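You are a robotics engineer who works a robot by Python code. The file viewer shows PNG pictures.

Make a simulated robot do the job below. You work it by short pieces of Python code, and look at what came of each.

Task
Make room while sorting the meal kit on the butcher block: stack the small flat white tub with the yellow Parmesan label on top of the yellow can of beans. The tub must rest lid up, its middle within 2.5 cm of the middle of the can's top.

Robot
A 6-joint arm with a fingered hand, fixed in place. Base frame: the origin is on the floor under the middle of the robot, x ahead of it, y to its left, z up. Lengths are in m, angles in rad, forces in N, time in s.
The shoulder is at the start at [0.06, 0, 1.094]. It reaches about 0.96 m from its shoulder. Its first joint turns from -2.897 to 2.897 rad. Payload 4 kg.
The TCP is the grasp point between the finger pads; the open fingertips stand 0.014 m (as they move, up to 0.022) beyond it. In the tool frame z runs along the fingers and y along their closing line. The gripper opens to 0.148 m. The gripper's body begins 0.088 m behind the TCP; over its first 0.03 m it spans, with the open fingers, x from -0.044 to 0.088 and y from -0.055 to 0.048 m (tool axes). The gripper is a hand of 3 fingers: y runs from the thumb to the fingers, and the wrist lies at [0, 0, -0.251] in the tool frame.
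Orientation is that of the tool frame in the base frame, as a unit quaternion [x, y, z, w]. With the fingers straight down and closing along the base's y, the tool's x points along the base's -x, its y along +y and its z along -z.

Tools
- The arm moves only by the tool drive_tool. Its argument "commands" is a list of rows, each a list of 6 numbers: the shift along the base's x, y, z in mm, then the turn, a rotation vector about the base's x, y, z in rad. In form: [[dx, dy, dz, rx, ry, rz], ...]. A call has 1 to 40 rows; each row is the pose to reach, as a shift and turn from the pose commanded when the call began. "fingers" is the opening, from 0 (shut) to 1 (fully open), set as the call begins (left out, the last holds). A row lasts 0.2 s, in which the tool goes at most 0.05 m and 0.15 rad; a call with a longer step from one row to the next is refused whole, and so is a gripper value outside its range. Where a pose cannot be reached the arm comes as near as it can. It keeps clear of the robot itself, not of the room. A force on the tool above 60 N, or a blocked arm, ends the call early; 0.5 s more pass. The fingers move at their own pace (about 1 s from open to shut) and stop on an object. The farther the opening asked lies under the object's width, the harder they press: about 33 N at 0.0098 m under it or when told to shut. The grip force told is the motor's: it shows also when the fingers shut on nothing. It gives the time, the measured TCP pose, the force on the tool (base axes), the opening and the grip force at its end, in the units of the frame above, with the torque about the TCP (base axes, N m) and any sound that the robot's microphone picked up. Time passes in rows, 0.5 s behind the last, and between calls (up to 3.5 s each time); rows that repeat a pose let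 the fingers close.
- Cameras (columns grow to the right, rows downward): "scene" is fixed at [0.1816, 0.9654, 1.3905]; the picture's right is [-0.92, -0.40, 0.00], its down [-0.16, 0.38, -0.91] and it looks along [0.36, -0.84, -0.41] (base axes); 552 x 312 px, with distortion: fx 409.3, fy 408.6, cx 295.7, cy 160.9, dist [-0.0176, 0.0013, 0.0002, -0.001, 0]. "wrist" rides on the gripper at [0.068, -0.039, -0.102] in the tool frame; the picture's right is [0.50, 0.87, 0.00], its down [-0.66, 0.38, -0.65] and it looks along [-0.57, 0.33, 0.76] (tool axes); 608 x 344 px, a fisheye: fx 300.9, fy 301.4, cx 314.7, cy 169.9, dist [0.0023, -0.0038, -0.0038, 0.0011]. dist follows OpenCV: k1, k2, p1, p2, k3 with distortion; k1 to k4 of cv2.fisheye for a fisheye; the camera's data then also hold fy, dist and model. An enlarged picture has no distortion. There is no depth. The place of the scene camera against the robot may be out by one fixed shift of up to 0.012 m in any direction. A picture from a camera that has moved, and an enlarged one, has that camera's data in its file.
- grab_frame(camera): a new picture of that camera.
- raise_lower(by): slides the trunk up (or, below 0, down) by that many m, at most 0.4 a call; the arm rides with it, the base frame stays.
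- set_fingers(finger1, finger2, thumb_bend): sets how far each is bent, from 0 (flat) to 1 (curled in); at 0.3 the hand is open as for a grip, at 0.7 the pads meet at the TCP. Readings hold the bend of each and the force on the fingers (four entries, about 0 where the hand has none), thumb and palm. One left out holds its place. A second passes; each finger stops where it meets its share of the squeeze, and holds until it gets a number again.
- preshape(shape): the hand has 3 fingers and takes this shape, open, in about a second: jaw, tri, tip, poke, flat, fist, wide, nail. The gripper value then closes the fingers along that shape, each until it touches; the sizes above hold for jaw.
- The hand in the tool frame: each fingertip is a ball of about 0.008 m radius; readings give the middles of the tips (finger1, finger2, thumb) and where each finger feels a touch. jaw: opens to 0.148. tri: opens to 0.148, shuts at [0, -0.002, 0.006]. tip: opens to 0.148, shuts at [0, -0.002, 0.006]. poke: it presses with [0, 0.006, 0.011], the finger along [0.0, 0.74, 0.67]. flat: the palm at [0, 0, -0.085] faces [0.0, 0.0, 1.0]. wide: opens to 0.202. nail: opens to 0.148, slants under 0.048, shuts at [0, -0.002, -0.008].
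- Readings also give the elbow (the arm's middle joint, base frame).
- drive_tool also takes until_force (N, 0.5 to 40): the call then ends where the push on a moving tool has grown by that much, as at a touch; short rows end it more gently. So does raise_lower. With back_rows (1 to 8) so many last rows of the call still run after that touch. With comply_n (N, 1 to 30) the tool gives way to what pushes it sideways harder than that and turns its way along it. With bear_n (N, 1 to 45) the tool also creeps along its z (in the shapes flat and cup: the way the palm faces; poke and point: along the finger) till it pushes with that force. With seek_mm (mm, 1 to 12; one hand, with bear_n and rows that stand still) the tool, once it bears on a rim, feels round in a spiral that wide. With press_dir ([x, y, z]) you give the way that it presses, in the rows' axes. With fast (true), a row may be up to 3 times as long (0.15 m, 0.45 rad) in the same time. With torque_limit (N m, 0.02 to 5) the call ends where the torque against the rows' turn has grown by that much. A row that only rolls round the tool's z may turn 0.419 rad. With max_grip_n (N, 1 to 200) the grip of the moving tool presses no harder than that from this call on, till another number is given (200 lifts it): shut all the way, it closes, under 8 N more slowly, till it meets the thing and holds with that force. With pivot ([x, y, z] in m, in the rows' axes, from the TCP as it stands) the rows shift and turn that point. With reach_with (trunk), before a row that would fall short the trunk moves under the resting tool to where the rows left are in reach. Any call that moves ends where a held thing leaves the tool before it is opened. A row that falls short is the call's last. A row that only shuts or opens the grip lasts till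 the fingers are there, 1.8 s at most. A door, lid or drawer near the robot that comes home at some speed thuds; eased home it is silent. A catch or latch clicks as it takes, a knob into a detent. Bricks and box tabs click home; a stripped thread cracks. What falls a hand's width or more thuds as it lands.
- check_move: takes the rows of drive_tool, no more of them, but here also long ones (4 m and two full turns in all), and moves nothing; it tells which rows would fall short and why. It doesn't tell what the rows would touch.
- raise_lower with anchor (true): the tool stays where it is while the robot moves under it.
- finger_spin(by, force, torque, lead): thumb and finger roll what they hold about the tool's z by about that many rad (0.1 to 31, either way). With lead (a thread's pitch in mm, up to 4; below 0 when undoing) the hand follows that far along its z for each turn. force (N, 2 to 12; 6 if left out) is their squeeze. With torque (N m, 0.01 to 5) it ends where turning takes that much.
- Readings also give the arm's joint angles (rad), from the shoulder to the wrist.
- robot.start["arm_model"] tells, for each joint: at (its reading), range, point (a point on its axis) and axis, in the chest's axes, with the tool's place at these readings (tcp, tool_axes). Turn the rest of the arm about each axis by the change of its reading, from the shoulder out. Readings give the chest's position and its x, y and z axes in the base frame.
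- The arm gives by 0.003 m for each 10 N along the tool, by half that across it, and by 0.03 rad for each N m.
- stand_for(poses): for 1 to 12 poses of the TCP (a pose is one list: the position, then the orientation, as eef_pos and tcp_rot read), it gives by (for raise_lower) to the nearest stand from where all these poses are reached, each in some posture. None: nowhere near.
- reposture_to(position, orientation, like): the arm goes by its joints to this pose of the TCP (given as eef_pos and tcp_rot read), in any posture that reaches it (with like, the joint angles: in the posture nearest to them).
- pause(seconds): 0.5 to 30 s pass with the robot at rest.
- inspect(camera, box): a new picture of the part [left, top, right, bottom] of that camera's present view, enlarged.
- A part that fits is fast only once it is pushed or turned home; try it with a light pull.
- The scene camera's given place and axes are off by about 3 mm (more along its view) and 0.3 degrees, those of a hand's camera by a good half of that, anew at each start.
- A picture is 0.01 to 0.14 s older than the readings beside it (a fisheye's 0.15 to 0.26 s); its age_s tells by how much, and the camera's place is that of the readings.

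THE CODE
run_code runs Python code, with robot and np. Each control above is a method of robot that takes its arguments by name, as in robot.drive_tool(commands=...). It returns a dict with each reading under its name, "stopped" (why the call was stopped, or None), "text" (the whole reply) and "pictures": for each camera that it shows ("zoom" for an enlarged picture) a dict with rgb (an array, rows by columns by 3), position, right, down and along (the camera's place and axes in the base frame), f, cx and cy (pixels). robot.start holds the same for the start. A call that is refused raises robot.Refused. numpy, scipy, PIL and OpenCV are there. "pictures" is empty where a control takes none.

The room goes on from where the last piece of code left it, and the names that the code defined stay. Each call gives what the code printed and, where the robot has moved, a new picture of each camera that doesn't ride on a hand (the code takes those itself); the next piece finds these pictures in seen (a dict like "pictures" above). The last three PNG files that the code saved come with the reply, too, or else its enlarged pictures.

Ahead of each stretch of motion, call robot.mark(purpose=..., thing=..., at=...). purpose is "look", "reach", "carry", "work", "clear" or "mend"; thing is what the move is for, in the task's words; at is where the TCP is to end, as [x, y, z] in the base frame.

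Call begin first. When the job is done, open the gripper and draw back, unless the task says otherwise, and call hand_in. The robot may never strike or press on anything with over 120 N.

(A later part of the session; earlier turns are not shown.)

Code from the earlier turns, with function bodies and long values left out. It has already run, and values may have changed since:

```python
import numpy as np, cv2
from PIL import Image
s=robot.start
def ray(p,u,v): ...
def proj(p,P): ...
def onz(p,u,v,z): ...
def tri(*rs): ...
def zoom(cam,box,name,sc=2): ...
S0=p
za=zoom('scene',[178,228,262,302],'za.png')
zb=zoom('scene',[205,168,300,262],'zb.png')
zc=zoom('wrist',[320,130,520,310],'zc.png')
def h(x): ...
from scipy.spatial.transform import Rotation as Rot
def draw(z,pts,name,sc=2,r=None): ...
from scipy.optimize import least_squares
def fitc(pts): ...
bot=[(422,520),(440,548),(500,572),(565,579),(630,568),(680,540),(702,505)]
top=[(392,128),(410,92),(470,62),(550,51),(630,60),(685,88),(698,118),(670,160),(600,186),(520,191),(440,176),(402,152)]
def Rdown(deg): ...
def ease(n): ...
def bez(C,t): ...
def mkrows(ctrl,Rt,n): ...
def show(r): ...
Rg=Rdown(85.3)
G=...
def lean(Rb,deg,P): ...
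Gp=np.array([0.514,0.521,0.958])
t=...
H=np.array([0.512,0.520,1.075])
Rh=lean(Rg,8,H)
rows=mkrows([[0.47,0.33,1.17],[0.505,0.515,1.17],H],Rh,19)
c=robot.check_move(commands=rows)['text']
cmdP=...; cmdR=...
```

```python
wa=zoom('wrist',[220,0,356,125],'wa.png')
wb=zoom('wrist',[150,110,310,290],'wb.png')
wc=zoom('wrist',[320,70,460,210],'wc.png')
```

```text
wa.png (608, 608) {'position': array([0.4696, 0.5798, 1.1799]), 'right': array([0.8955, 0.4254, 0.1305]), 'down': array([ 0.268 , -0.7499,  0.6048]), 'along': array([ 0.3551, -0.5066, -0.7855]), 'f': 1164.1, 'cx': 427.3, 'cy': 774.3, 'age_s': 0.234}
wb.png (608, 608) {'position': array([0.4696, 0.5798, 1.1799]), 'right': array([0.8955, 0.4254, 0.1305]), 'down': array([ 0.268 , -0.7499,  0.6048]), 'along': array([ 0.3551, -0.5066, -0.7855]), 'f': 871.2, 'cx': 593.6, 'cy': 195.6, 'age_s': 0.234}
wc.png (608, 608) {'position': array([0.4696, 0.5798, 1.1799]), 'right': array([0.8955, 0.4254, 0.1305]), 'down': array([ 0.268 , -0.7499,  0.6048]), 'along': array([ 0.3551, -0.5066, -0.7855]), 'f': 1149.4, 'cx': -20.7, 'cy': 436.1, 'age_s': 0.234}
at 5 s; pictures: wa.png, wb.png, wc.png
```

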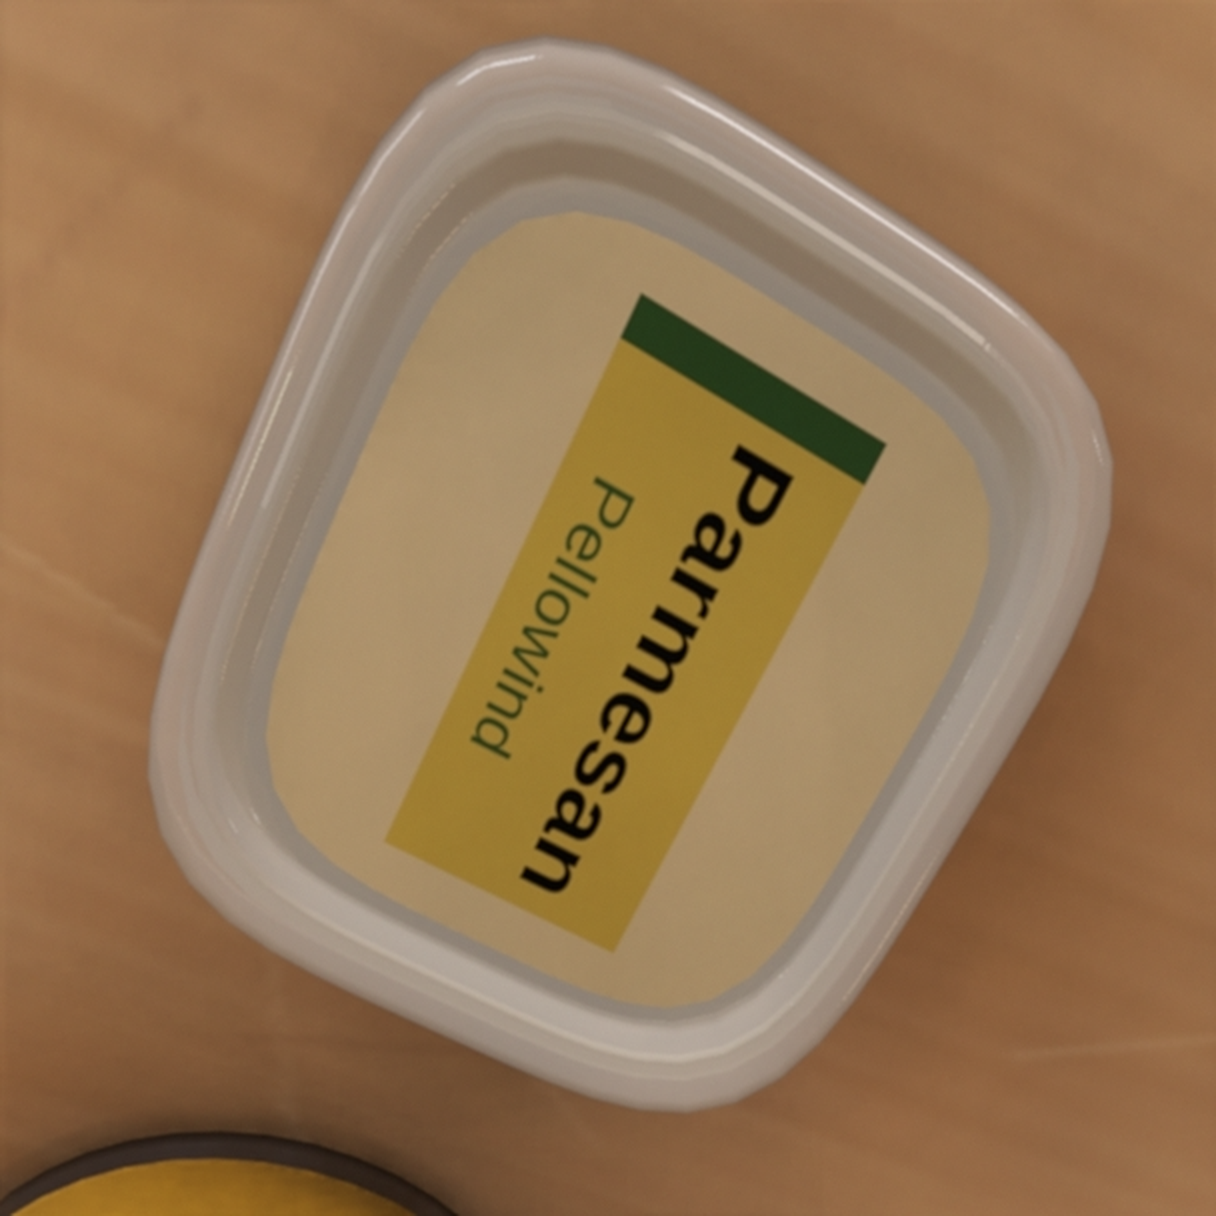

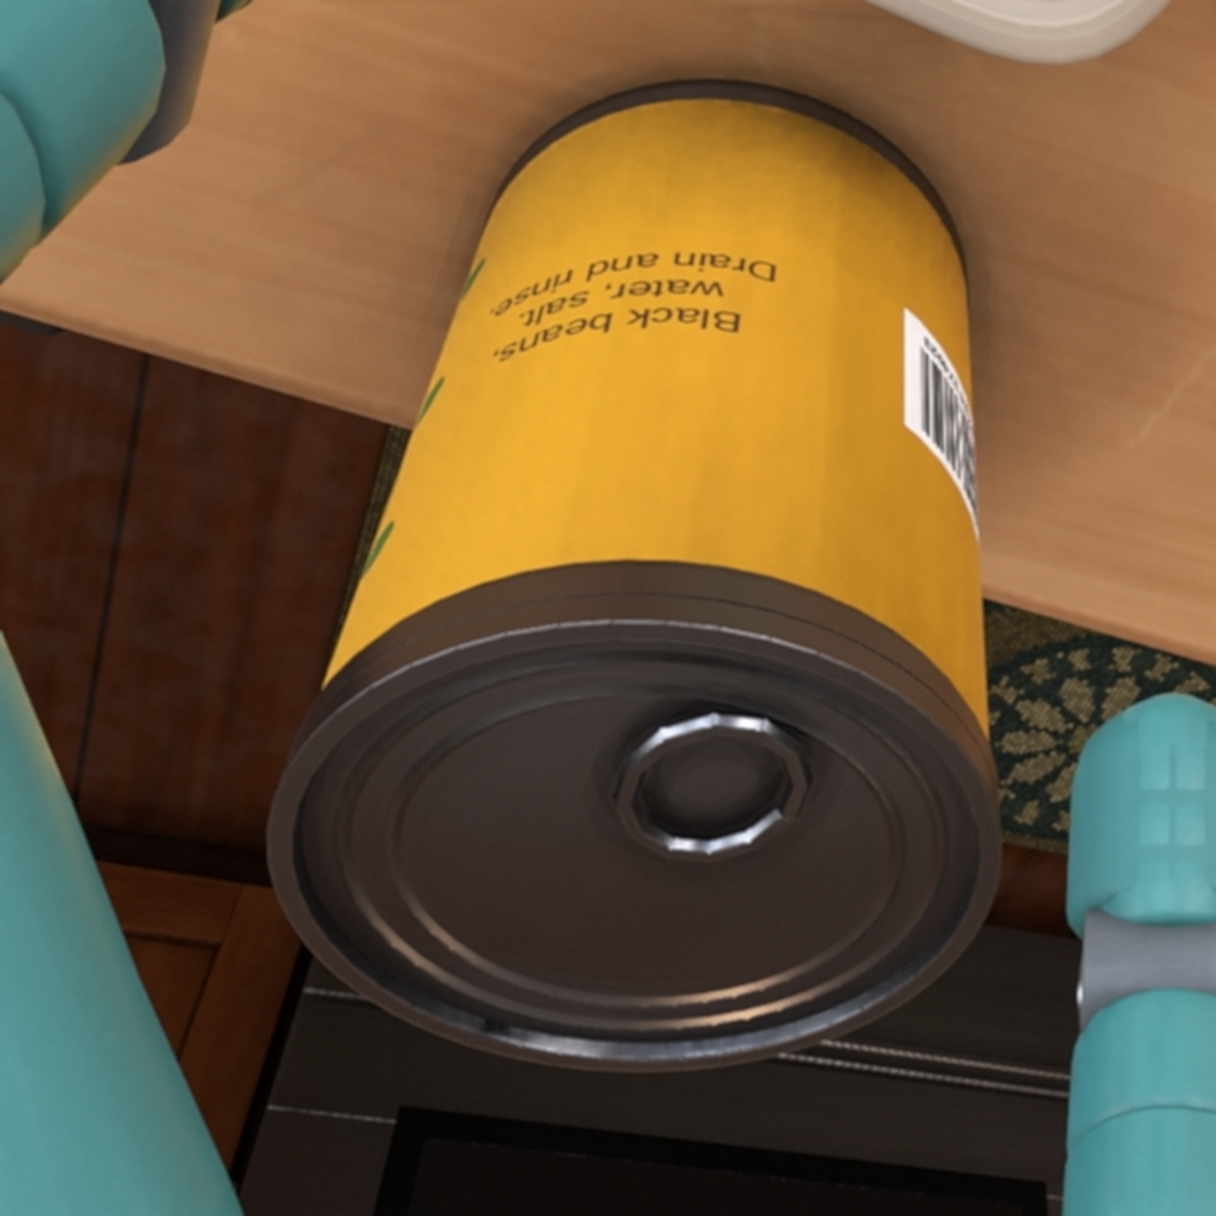

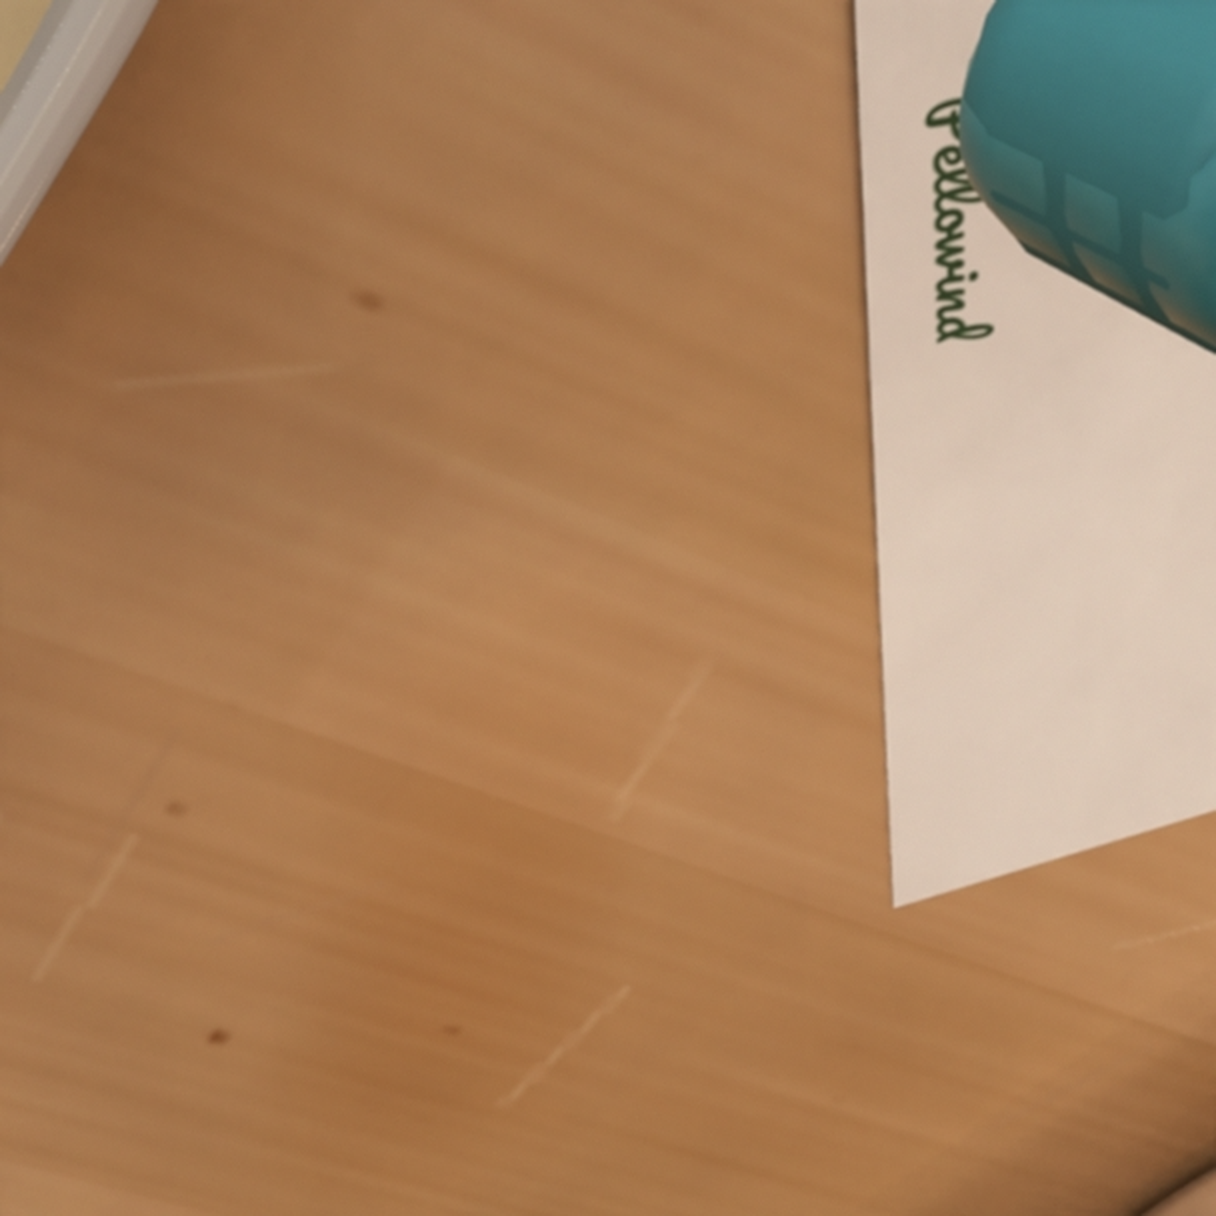

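```python
obs={
'paper':[(S0,434.5/3-.33,686/3-.33),(zc,h(458),h(613)),(wc,h(894),h(908))],
'd1':[(zb,h(187),h(375)),(zc,h(502),h(452)),(wc,h(218),h(1037))],
'd2':[(zb,h(191),h(457)),(zc,h(618),h(441)),(wc,h(176),h(808))],
'd3':[(zb,h(68),h(372)),(zc,h(467),h(511)),(wc,h(451),h(1030))],
'd4':[(za,h(216),h(274)),(wc,h(368),h(300))],
'l0':[(za,h(568),h(203)),(wa,h(613),h(952))],
'l1':[(za,h(665),h(239)),(wa,h(385),h(841))],
'l2':[(za,h(495),h(396)),(wa,h(642),h(293))],
'l3':[(za,h(393),h(355)),(wa,h(887),h(444))],
'ring':[(zb,h(507),h(144)),(wb,h(711),h(783))],
'bar':[(zb,h(434),h(414)),(wb,h(904),h(308))],
'bar2':[(zb,h(428),h(328)),(wb,h(905),h(426))],
}
for k in ('paper','d1','d2','d3'): print(k,tri(*[ray(*o) for o in obs[k][1:]]))
def isS(p): return abs(p['position'][1]-0.9654)<1e-3
def sol(x):
    out={};res=[]
    for k,ob in obs.items():
        rs=[]
        for o in ob:
            a,d=ray(*o)
            if isS(o[0]): a=a+x[:3]; d=Rot.from_rotvec(x[3:6]).apply(d)
            rs.append((a,d))
        P,e=tri(*rs); out[k]=P
        for a,d in rs: res+=list(np.cross(P-a,d)/0.001)
    return out,np.r_[res,x[:3]/0.007,x[3:6]/0.005]
f=least_squares(lambda x:sol(x)[1],np.zeros(6),x_scale=0.005); print(f.x.round(4),np.abs(f.fun).max())
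PT=sol(f.x)[0]
for k,v in PT.items(): print(k,v.round(4))
def fixS(p):
    q=dict(p);Rr=Rot.from_rotvec(f.x[3:6]);q['position']=p['position']+f.x[:3]
    for k in('right','down','along'): q[k]=Rr.apply(p[k])
    return q
zt=np.mean([PT[k][2] for k in('d1','d2','d3','d4')]); zl=np.mean([PT[k][2] for k in('l0','l1','l2','l3')]);print(zt,zl)
topw=[(268,850),(300,750),(380,680),(500,634),(620,620),(760,633),(880,685),(970,770),(1000,860),(975,940),(880,1020),(760,1062),(630,1073),(480,1050),(350,985),(290,920)]
for z in (1.04,1.045,1.05,1.055): print(z,fitc([onz(wb,h(u),h(v),z) for u,v in topw]),fitc([onz(fixS(zb),h(u),h(v),z) for u,v in top]))
print(fitc([onz(fixS(zb),h(u),h(v),zt) for u,v in bot]),fitc([onz(wb,h(u),h(v),zt) for u,v in [(495,205),(540,135),(620,93),(710,79),(800,93),(890,145),(945,205),(965,260)]]))
rimw=[(545,37),(610,47),(680,85),(850,190),(1020,312),(1080,378),(1112,460),(1108,530),(1075,630),(970,820),(850,1010),(790,1075),(740,1103),(680,1112),(610,1104),(440,1035),(270,950),(190,880),(157,820),(148,765),(165,665),(235,495),(345,205),(420,95),(480,50)]
Q=np.array([onz(wa,h(u),h(v),zl-0.001) for u,v in rimw]); print(cv2.minAreaRect((Q[:,:2]*1000).astype(np.float32)))
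print(Q[:,:2].round(4).tolist())
```

```text
paper (array([0.71926106, 0.46074036, 0.93049128]), [np.float64(0.00011343612699997682), np.float64(0.00011343612699985065)])
d1 (array([0.63307749, 0.40396125, 0.9304305 ]), [np.float64(0.0004799633398306699), np.float64(0.00047996333983060406)])
d2 (array([0.60671884, 0.43878983, 0.92989986]), [np.float64(0.00037740813705076747), np.float64(0.0003774081370508144)])
d3 (array([0.66664623, 0.4170287 , 0.93024817]), [np.float64(6.005826337518809e-05), np.float64(6.005826337514805e-05)])
[-0.0041  0.0011 -0.0042  0.001   0.0024  0.0002] 0.5983297889730972
paper [0.7191 0.4605 0.9309]
d1 [0.633  0.404  0.9303]
d2 [0.6067 0.4388 0.9299]
d3 [0.6667 0.417  0.9302]
d4 [0.5917 0.5133 0.9312]
l0 [0.5138 0.4978 0.9618]
l1 [0.49   0.5    0.9618]
l2 [0.4945 0.5524 0.9619]
l3 [0.5185 0.5503 0.9619]
ring [0.502  0.429  1.0494]
bar [0.5183 0.4464 0.9731]
bar2 [0.5184 0.4462 0.9998]
0.9303921274826938 0.9618378614004484
1.04 (array([0.50213052, 0.40017762, 0.0427939 ]), np.float64(0.0009090707719183952)) (array([0.50883157, 0.39651091, 0.04105827]), np.float64(0.0010398371197378534))
1.045 (array([0.50096789, 0.40659729, 0.04126445]), np.float64(0.0008765807514587234)) (array([0.50404732, 0.4047399 , 0.04046548]), np.float64(0.0010248240972484182))
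1.05 (array([0.49980525, 0.41301696, 0.03973501]), np.float64(0.0008440907310293816)) (array([0.49926306, 0.41296888, 0.03987268]), np.float64(0.0010098110746537825))
1.055 (array([0.49864262, 0.41943663, 0.03820556]), np.float64(0.0008116007105226017)) (array([0.49447881, 0.42119787, 0.03927989]), np.float64(0.0009947980523175928))
(array([0.50035403, 0.41120802, 0.0403606 ]), np.float64(0.0009432992584081229)) (array([0.5001893 , 0.41206628, 0.03919523]), np.float64(0.0004565390846481415))
((504.7627258300781, 524.6027221679688), (83.71109008789062, 72.3553695678711), 85.38265228271484)
[[0.4809, 0.5658], [0.4858, 0.5674], [0.4918, 0.5673], [0.5074, 0.5664], [0.5247, 0.5642], [0.532, 0.5618], [0.5379, 0.5572], [0.5404, 0.5519], [0.5419, 0.5429], [0.5409, 0.5231], [0.5385, 0.5008], [0.5357, 0.492], [0.5322, 0.4872], [0.5268, 0.4839], [0.5198, 0.4821], [0.5013, 0.4829], [0.4833, 0.4852], [0.4745, 0.4891], [0.4702, 0.4935], [0.4681, 0.4982], [0.4671, 0.5075], [0.4686, 0.5237], [0.4704, 0.5484], [0.4734, 0.5581], [0.4766, 0.5629]]
at 5 s; pictures: none, as the robot has not moved
```

```python
tubC=np.array([0.5045,0.5248]); a=np.radians(85.2); ex=np.array([np.cos(a),np.sin(a)]); ey=np.array([np.sin(a),-np.cos(a)])
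poly=(np.stack([(Q[:,:2]-tubC)@ex,(Q[:,:2]-tubC)@ey],1)*1000).astype(np.float32)
def rc(dirv,dl):
    for t in np.arange(70,20,-0.1):
        if -cv2.pointPolygonTest(poly,(float(dirv[0]*t),float(dirv[1]*t+dl)),True)<8: return round(t,1)
for dl in (0,4,5,6,7): print(dl,rc((.866,.5),dl),rc((-.866,.5),dl),rc((0,-1),dl))
Rg=Rdown(85.2)
Gp=np.array([*(tubC+0.006*ey),0.951]); Rgr=lean(Rg,2.5,Gp)
rows=mkrows([[Gp[0],Gp[1]+0.001,1.055],[Gp[0],Gp[1],1.0],Gp],Rgr,9)
c=robot.check_move(commands=rows)['text'];print(c)
if 'every row is in reach' in c:
    robot.mark(purpose='reach',thing='small flat white tub with the yellow Parmesan label',at=Gp.tolist())
    r=robot.drive_tool(commands=rows); show(r); cmdP=Gp.copy();cmdR=Rgr
    W2=robot.grab_frame(camera='wrist')['pictures']['wrist']
    Image.fromarray(W2['rgb']).resize((1216,688),Image.LANCZOS).save('w2.png')
    z2=zoom('scene',[150,190,290,310],'z2.png')
```

```text
0 53.9 54.1 43.6
4 51.9 52.4 47.6
5 51.4 51.8 48.6
6 50.8 51.2 49.6
7 50.3 50.7 50.6
max step 21.581114379948538 0.01667201787182194
every row is in reach
fingertips at the last pose, as now bent (base frame): [[0.548, 0.579, 0.949], [0.539, 0.463, 0.945], [0.443, 0.53, 0.945]]
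{'stopped': None, 't': 7.6, 'eef_pos': [0.5097, 0.5245, 0.9519], 'tcp_rot': [0.735, 0.677, 0.022, -0.003], 'wrist_force': [0.5, 0.2, 0.0], 'ft_torque': [0.0, 0.0, -0.03], 'width': 0.1155, 'grip_force': 0.0, 'shape': 'jaw', 'bend': [0.38, 0.38, 0.4], 'finger forces': [0.1, 0.1, 0.0, 0.0, 0.1, 0.1], 'fingertips': [[0.0579, 0.0329, 0.0058], [-0.058, 0.0327, 0.0061], [-0.0004, -0.0677, 0.0053]], 'joint angles': [-0.86, 1.101, 0.0, 0.7, -0.452, 1.543, 0.489], 'elbow': [0.2998, 0.2771, 1.2375], "joints allow a turn about the tool's z of": [2.443, -3.491], 'trunk travel left (down, up)': [-0.525, 0.065], 'chest position': [0.0004, 0.0017, 1.0942]}
z2.png (552, 315) {'position': array([0.1816, 0.9654, 1.3905]), 'right': array([-0.9187, -0.3951,  0.    ]), 'down': array([-0.1626,  0.3781, -0.9114]), 'along': array([ 0.36  , -0.8372, -0.4116]), 'f': 1065.8, 'cx': 473.5, 'cy': -76.0, 'age_s': 0.087}
at 8 s; pictures: scene, w2.png, z2.png
```

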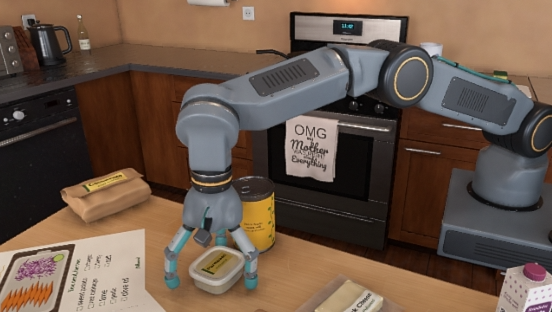

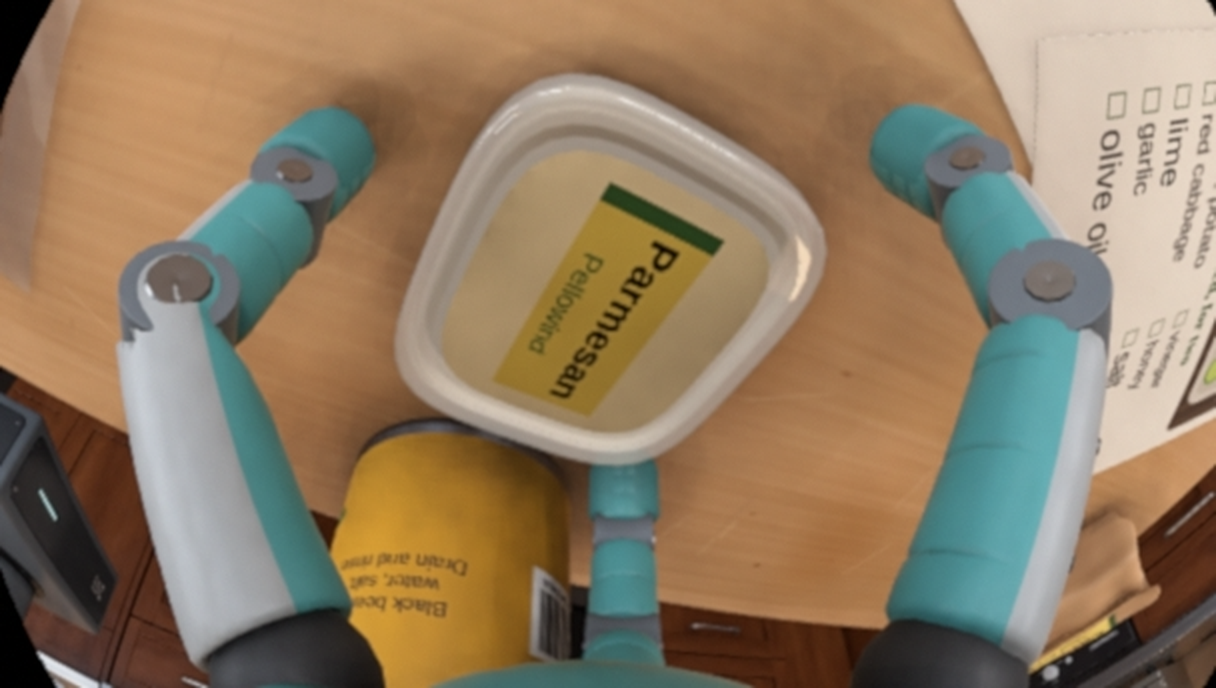

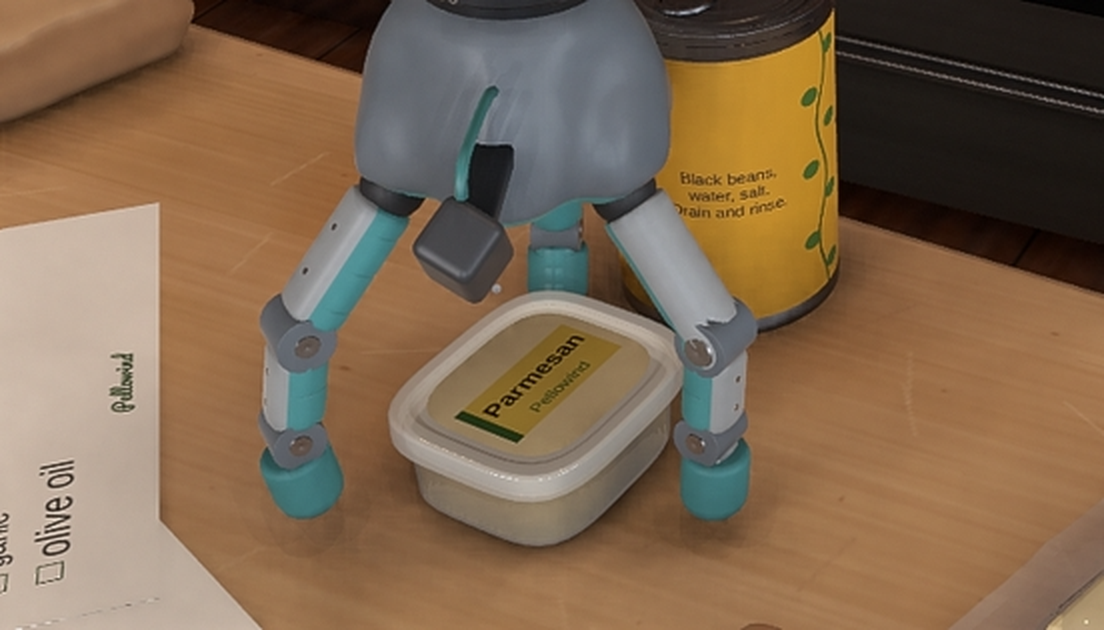

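```python
robot.mark(purpose='reach',thing='small flat white tub with the yellow Parmesan label',at=Gp.tolist())
r=robot.drive_tool(commands=[[0,0,0,0,0,0]],fingers=0.0,max_grip_n=10); show(r); rG=r
W3=robot.grab_frame(camera='wrist')['pictures']['wrist']
Image.fromarray(W3['rgb']).resize((1216,688),Image.LANCZOS).save('w3.png')
z3=zoom('scene',[165,215,275,305],'z3.png')
w3=zoom('wrist',[195,30,425,240],'w3z.png')
```

```text
{'stopped': None, 't': 10.1, 'eef_pos': [0.5107, 0.523, 0.9519], 'tcp_rot': [0.734, 0.678, 0.02, -0.003], 'wrist_force': [-0.1, -0.3, 0.9], 'mean force': [-0.06, -0.03, 0.02], 'ft_torque': [0.01, 0.02, -0.03], 'width': 0.0743, 'grip_force': 9.8, 'shape': 'jaw', 'bend': [0.52, 0.51, 0.49], 'finger forces': [6.4, 8.0, 0.0, 0.1, 8.3, 0.0], 'fingertips': [[0.0364, 0.0211, 0.0053], [-0.0367, 0.0212, 0.0057], [-0.0004, -0.048, 0.0063]], 'touch': [[0.0353, 0.0228, -0.0026], [-0.0356, 0.0211, -0.0005], [-0.0002, -0.0436, -0.0053]], 'joint angles': [-0.859, 1.101, 0.0, 0.698, -0.454, 1.545, 0.485], 'elbow': [0.3023, 0.2754, 1.238], "joints allow a turn about the tool's z of": [2.443, -3.491], 'trunk travel left (down, up)': [-0.525, 0.065], 'chest position': [0.0005, 0.0017, 1.0942]}
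z3.png (552, 315) {'position': array([0.1816, 0.9654, 1.3905]), 'right': array([-0.9187, -0.3951,  0.    ]), 'down': array([-0.1626,  0.3781, -0.9114]), 'along': array([ 0.36  , -0.8372, -0.4116]), 'f': 1421.1, 'cx': 539.4, 'cy': -188.3, 'age_s': 0.076}
w3z.png (608, 608) {'position': array([0.4737, 0.5906, 1.0552]), 'right': array([0.9023, 0.4294, 0.0382]), 'down': array([ 0.3072, -0.7026,  0.6418]), 'along': array([ 0.3023, -0.5673, -0.7659]), 'f': 697.2, 'cx': 317.8, 'cy': 401.9, 'age_s': 0.223}
at 10 s; pictures: scene, w3.png, z3.png, w3z.png
```

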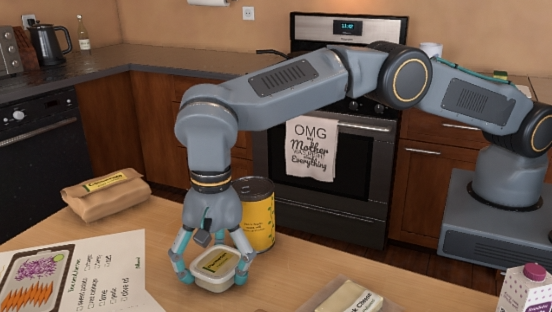

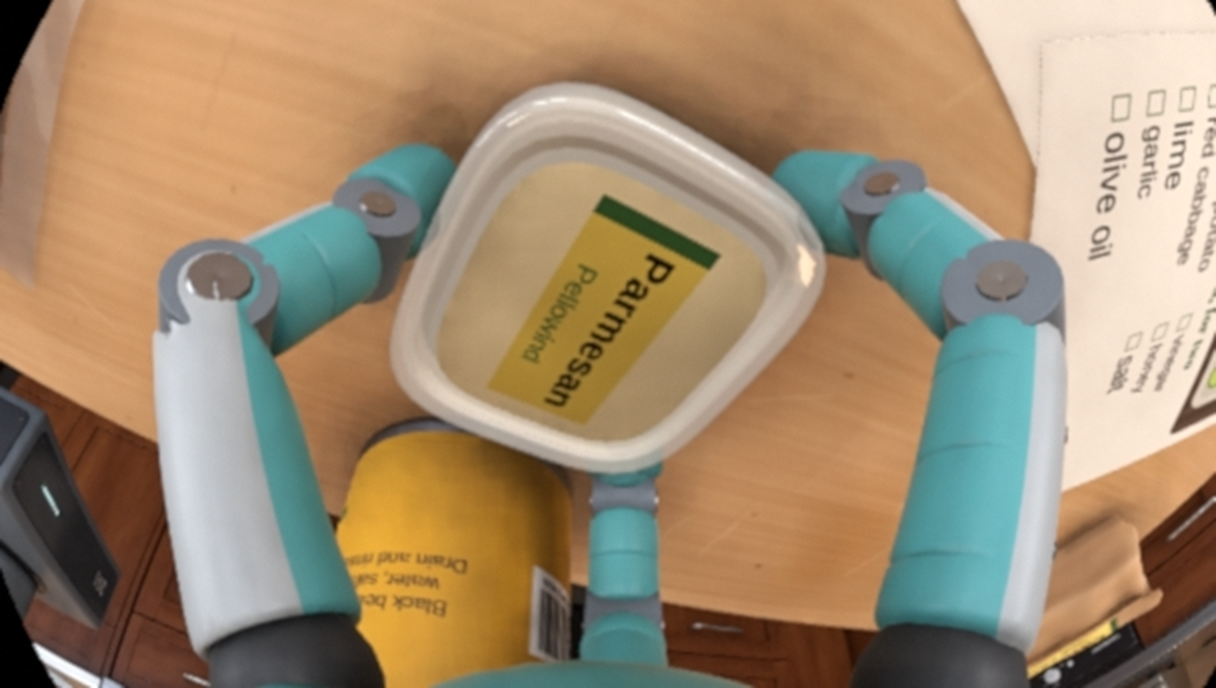

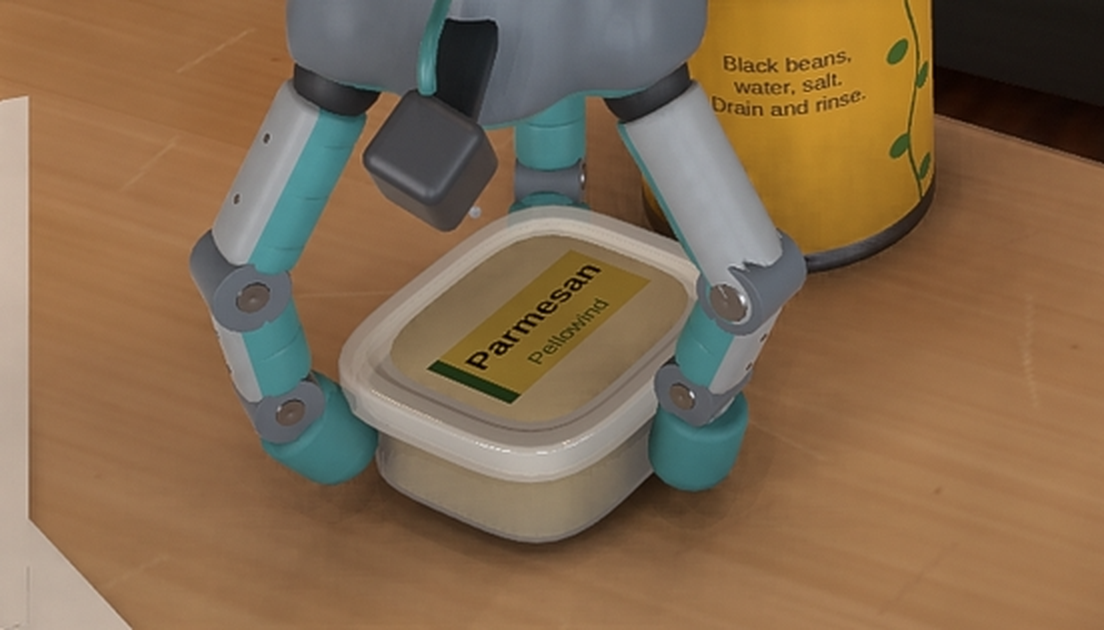

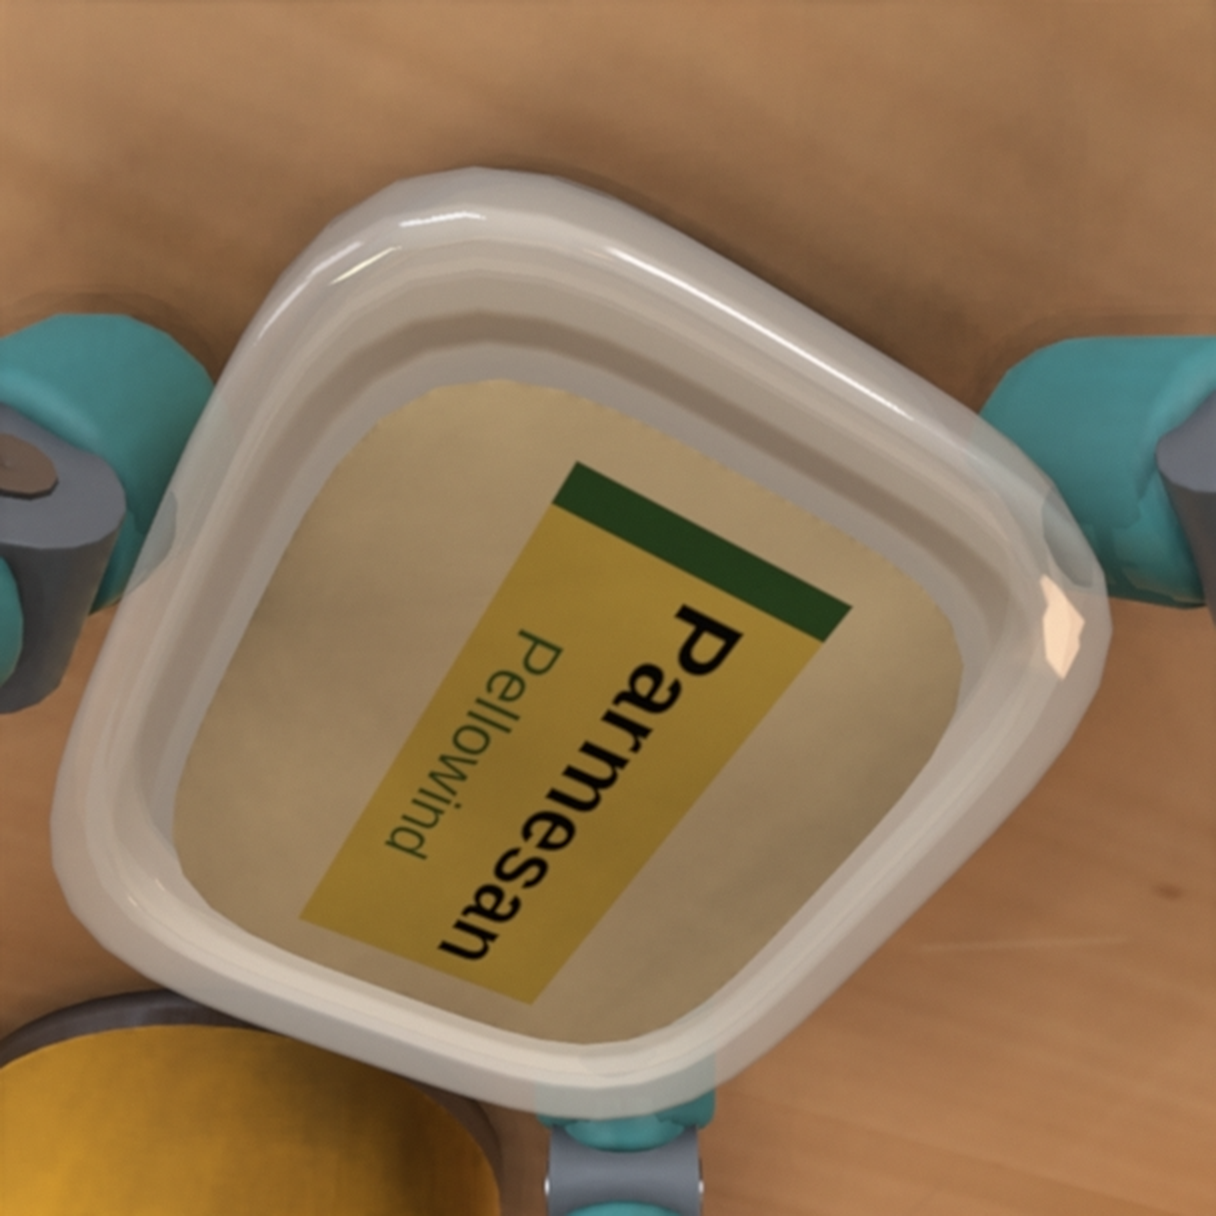

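```python
Lm=np.array([PT[k] for k in('l0','l1','l2','l3')]); C0=np.array([*tubC,zt])   # label corners and the middle of the tub's bottom at the start
def tubpose(views,guess):
    def res(x):
        P=Rot.from_rotvec(x[3:]).apply(Lm-C0)+x[:3]
        return np.concatenate([(proj(p,P)-np.array([(h(u),h(v)) for u,v in uv])).ravel() for p,uv in views])
    g=least_squares(res,np.r_[guess,0,0,0],x_scale=0.01); return g.x[:3],Rot.from_rotvec(g.x[3:]),np.abs(g.fun).max()
Cb,Rb,e=tubpose([(w3,[(532,1005),(299,917),(577,461),(852,607)]),(fixS(z3),[(573,249),(650,279),(512,403),(428,369)])],C0)
print(Cb,np.degrees(Rb.as_rotvec()),e)
Rm=Rot.from_quat(rG['tcp_rot']); off=Cb-np.array(rG['eef_pos']); print('offset',off)
canT=np.array([0.500,0.412,1.0495])
Pl=canT-off; A=Pl+[0,0,0.015]; print(Pl)
# lift (leaning a little more for reach), then over to the can
def carry():
    way=[]
    n=16
    ctrl=[cmdP,cmdP+[-0.002,0,0.10],cmdP+[-0.012,0.008,0.175],np.array([A[0],A[1]+0.02,1.125]),np.array([A[0],A[1],1.11]),A]
    tt=np.linspace(0,1,400); pts=np.array([bez(ctrl,t) for t in tt]); L=np.r_[0,np.cumsum(np.linalg.norm(np.diff(pts,axis=0),axis=1))]
    for e_ in ease(n):
        P=bez(ctrl,np.interp(e_*L[-1],L,tt))
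        dg=0
        for dg in np.arange(0,8,0.25):
            R_=lean(cmdR,dg,Gp); wv=P+R_.apply([0,0,-0.251])-[0.06,0,1.094]
            if np.linalg.norm(wv)<0.696: break
        way.append((P,dg))
    return way
way=carry()
for P,dg in way:
    b=P+off; print(P.round(3),dg,'bottom over can top %.3f'%(b[2]-canT[2]),'gap %.3f'%(b[1]-0.042-canT[1]-0.04))
```

```text
[0.50269371 0.52392702 0.93309875] [ 1.71490326 -1.00859444  0.21851586] 3.7046384807774757
offset [-0.00800629  0.00092702 -0.01880125]
[0.50800629 0.41107298 1.06830125]
[0.51  0.524 0.953] 0.0 bottom over can top -0.115 gap 0.031
[0.51  0.524 0.961] 0.0 bottom over can top -0.108 gap 0.031
[0.51  0.524 0.972] 0.0 bottom over can top -0.096 gap 0.031
[0.509 0.524 0.988] 0.0 bottom over can top -0.080 gap 0.031
[0.509 0.524 1.007] 0.5 bottom over can top -0.061 gap 0.031
[0.508 0.522 1.029] 1.5 bottom over can top -0.040 gap 0.029
[0.506 0.517 1.052] 2.0 bottom over can top -0.016 gap 0.024
[0.505 0.508 1.075] 2.0 bottom over can top 0.006 gap 0.015
[0.505 0.493 1.094] 1.0 bottom over can top 0.025 gap -0.000
[0.505 0.473 1.106] 0.0 bottom over can top 0.038 gap -0.020
[0.506 0.452 1.111] 0.0 bottom over can top 0.043 gap -0.041
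[0.507 0.433 1.109] 0.0 bottom over can top 0.041 gap -0.060
[0.508 0.419 1.102] 0.0 bottom over can top 0.034 gap -0.074
[0.508 0.412 1.093] 0.0 bottom over can top 0.024 gap -0.081
[0.508 0.411 1.086] 0.0 bottom over can top 0.017 gap -0.082
[0.508 0.411 1.083] 0.0 bottom over can top 0.015 gap -0.082
at 10 s; pictures: none, as the robot has not moved
```

```python
c_,R_,e=tubpose([(w3,[(532,1005),(299,917),(577,461),(852,607)])],C0); print('wrist only',c_,np.degrees(R_.as_rotvec()),e)
corr=-(0.5*(R_.as_rotvec()+Rb.as_rotvec())); corr[2]=0; print(np.degrees(corr))
n=len(way); rows=[]
bump=[0,0.2,0.6,1.2,1.9,2.5,2.8,2.7,2.2,1.5,0.9,0.4,0.1,0,0,0]
for i,(P,dg) in enumerate(way):
    w_=np.clip((i-6)/7,0,1)
    R_=Rot.from_rotvec(corr*w_)*lean(cmdR,bump[i],Gp)
    rows.append([round(float(v),4) for v in [*((P-cmdP)*1000),*(R_*cmdR.inv()).as_rotvec()]])
c=robot.check_move(commands=rows)['text'];print(c)
if 'every row is in reach' in c:
    robot.mark(purpose='carry',thing='small flat white tub with the yellow Parmesan label',at=Pl.tolist())
    r=robot.drive_tool(commands=rows); show(r); cmdP=way[-1][0].copy();cmdR=R_; rA=r
    W4=robot.grab_frame(camera='wrist')['pictures']['wrist']
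    z4=zoom('scene',[205,140,305,225],'z4.png')
    w4=zoom('wrist',[195,30,425,240],'w4z.png')
```

```text
wrist only [0.50302235 0.52297729 0.93223847] [ 1.15537801 -1.38988976  0.04867414] 0.5730772270126749
[-1.43514064  1.1992421   0.        ]
every row is in reach
fingertips at the last pose, as now bent (base frame): [[0.532, 0.446, 1.08], [0.527, 0.372, 1.079], [0.461, 0.414, 1.078]]
{'stopped': None, 't': 14.0, 'eef_pos': [0.5065, 0.4117, 1.0856], 'tcp_rot': [0.735, 0.678, 0.006, 0.001], 'wrist_force': [-0.1, 0.2, -2.1], 'ft_torque': [-0.01, 0.02, 0.03], 'width': 0.0733, 'grip_force': 9.9, 'shape': 'jaw', 'bend': [0.52, 0.51, 0.49], 'finger forces': [5.9, 8.1, 0.0, 0.0, 8.2, 0.0], 'fingertips': [[0.0353, 0.0211, 0.0049], [-0.0379, 0.0205, 0.005], [-0.0004, -0.048, 0.0063]], 'touch': [[0.0356, 0.0214, -0.0038], [-0.0353, 0.0205, 0.0003], [0.0003, -0.044, -0.0051]], 'joint angles': [-0.742, 0.731, 0.0, 1.035, -0.489, 1.628, 0.333], 'elbow': [0.2751, 0.1947, 1.3592], "joints allow a turn about the tool's z of": [2.618, -3.316], 'trunk travel left (down, up)': [-0.525, 0.065], 'chest position': [0.0004, 0.0014, 1.0942]}
z4.png (552, 315) {'position': array([0.1816, 0.9654, 1.3905]), 'right': array([-0.9187, -0.3951,  0.    ]), 'down': array([-0.1626,  0.3781, -0.9114]), 'along': array([ 0.36  , -0.8372, -0.4116]), 'f': 1511.0, 'cx': 426.3, 'cy': 77.3, 'age_s': 0.079}
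w4z.png (608, 608) {'position': array([0.4732, 0.4799, 1.1886]), 'right': array([0.9034, 0.4287, 0.0125]), 'down': array([ 0.3174, -0.6879,  0.6527]), 'along': array([ 0.2885, -0.5857, -0.7575]), 'f': 697.2, 'cx': 317.8, 'cy': 401.9, 'age_s': 0.225}
at 14 s; pictures: scene, z4.png, w4z.png
```

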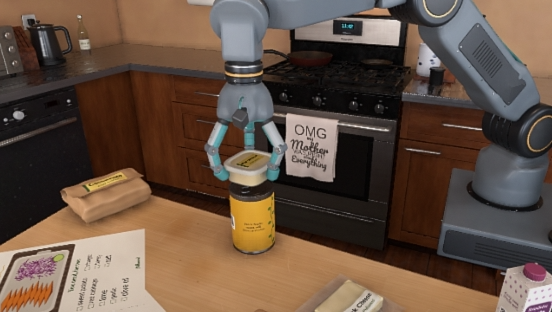

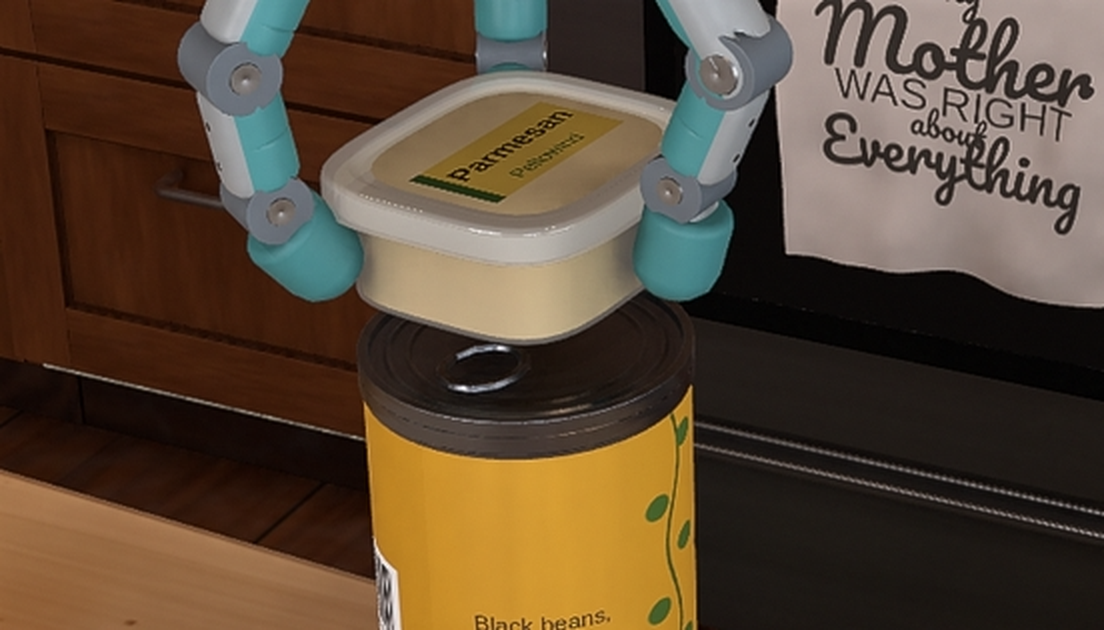

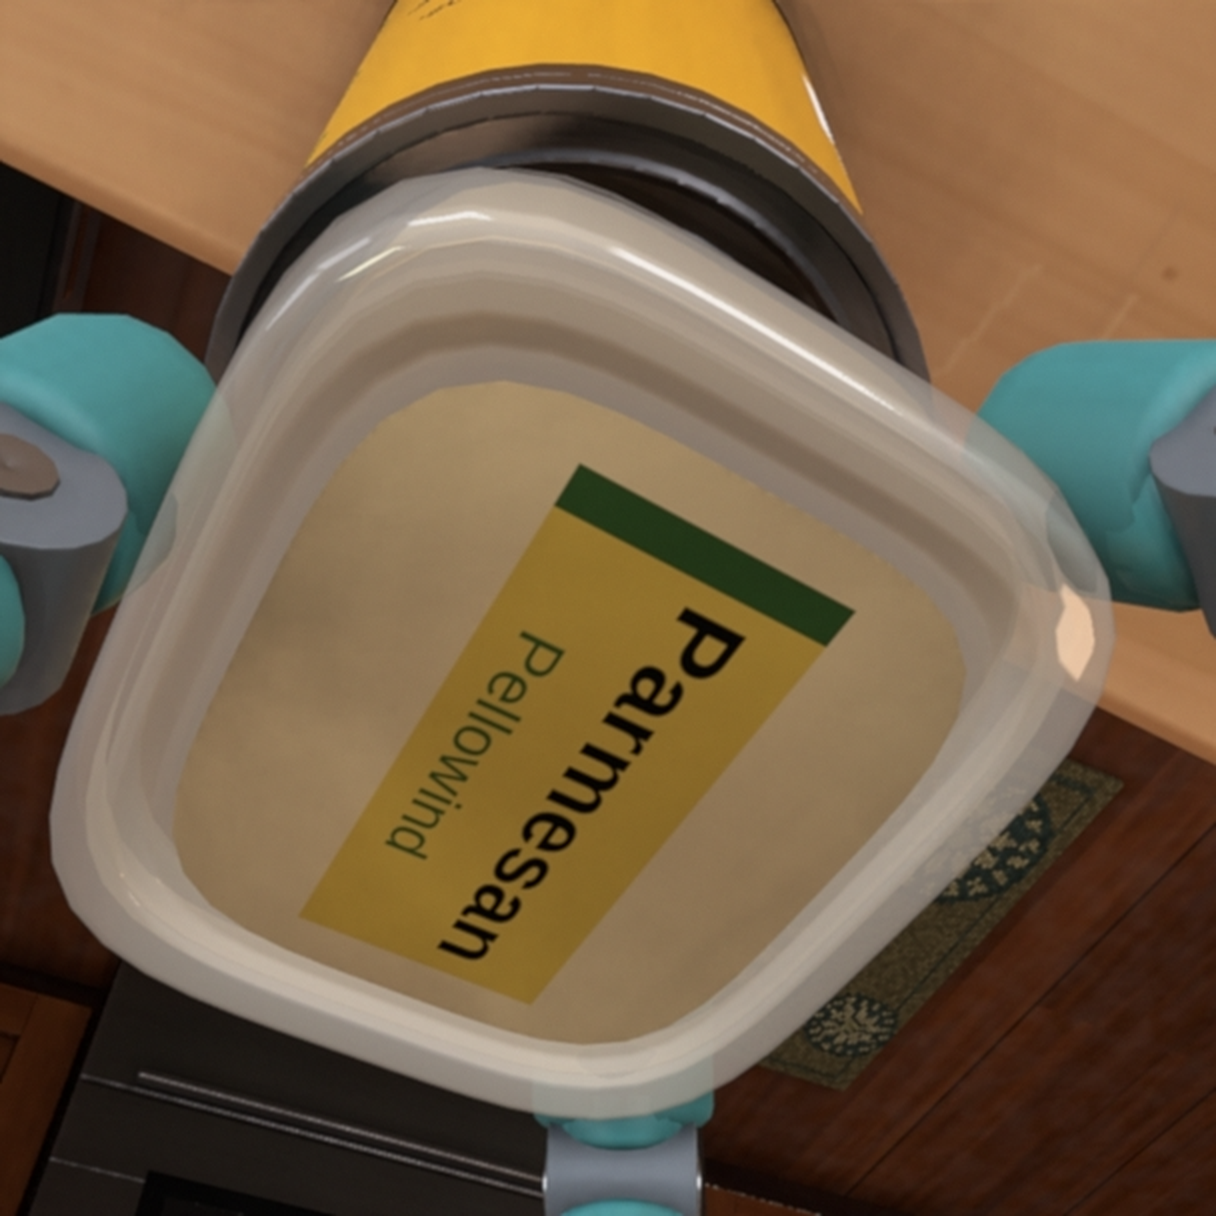

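```python
c4,R4,e=tubpose([(w4,[(530,1004),(299,915),(580,464),(856,611)])],canT+[0,0,.015]); print(c4,np.degrees(R4.as_rotvec()),e)
print(tubpose([(w4,[(530,1004),(299,915),(580,464),(856,611)]),(fixS(z4),[(543,102),(622,123),(495,203),(409,180)])],canT+[0,0,.015])[0])
print('can now',fitc([onz(w4,h(u),h(v),1.0495) for u,v in [(215,340),(250,250),(320,172),(430,110),(570,85),(700,108),(810,180),(890,275),(925,360)]]), w4['position'])
d=canT-c4; print(d)
if np.hypot(*d[:2])<0.005:
    robot.mark(purpose='carry',thing='small flat white tub with the yellow Parmesan label',at=Pl.tolist())
    rows=[[0,0,-z,0,0,0] for z in (4,8,11,13,14.5,16,17.5,19,20.5)]
    r=robot.drive_tool(commands=rows,until_force=2.5); show(r); rP=r
    z5=zoom('scene',[205,140,305,225],'z5.png')
```

```text
[0.5002753  0.4099344  1.06711869] [ 0.51295606 -0.34560258 -0.3697703 ] 0.26913441629517365
[0.50062522 0.40923943 1.06631781]
can now (array([0.49944869, 0.41212603, 0.03912772]), np.float64(0.0002861722270168024)) [0.4732 0.4799 1.1886]
[-0.0002753   0.0020656  -0.01761869]
{'stopped': "stopped in row 9: the force on the tool changed by as much as was asked; the commanded pose now lies on the row's line, as far along as the tool got", 't': 16.2, 'eef_pos': [0.5077, 0.4104, 1.0683], 'tcp_rot': [0.735, 0.678, 0.006, 0.001], 'wrist_force': [0.8, 0.3, 0.6], 'ft_torque': [0.01, -0.01, 0.0], 'width': 0.0733, 'grip_force': 10.2, 'shape': 'jaw', 'bend': [0.52, 0.51, 0.49], 'finger forces': [5.6, 7.7, 0.1, 0.1, 8.1, 0.0], 'fingertips': [[0.0353, 0.0211, 0.0049], [-0.0379, 0.0205, 0.005], [0.0001, -0.0466, 0.0065]], 'touch': [[0.0346, 0.0202, -0.0005], [-0.0355, 0.0203, -0.0002], [-0.0002, -0.0442, -0.0049]], 'joint angles': [-0.742, 0.738, 0.0, 1.077, -0.464, 1.567, 0.36], 'elbow': [0.2762, 0.1958, 1.3586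], "joints allow a turn about the tool's z of": [2.618, -3.316], 'trunk travel left (down, up)': [-0.525, 0.065], 'chest position': [0.0004, 0.0013, 1.0942], 'stopped in row 9': "the force on the tool changed by as much as was asked; the commanded pose now lies on the row's line, as far along as the tool got"}
z5.png (552, 315) {'position': array([0.1816, 0.9654, 1.3905]), 'right': array([-0.9187, -0.3951,  0.    ]), 'down': array([-0.1626,  0.3781, -0.9114]), 'along': array([ 0.36  , -0.8372, -0.4116]), 'f': 1511.0, 'cx': 426.3, 'cy': 77.3, 'age_s': 0.073}
at 16 s; pictures: scene, z5.png
```

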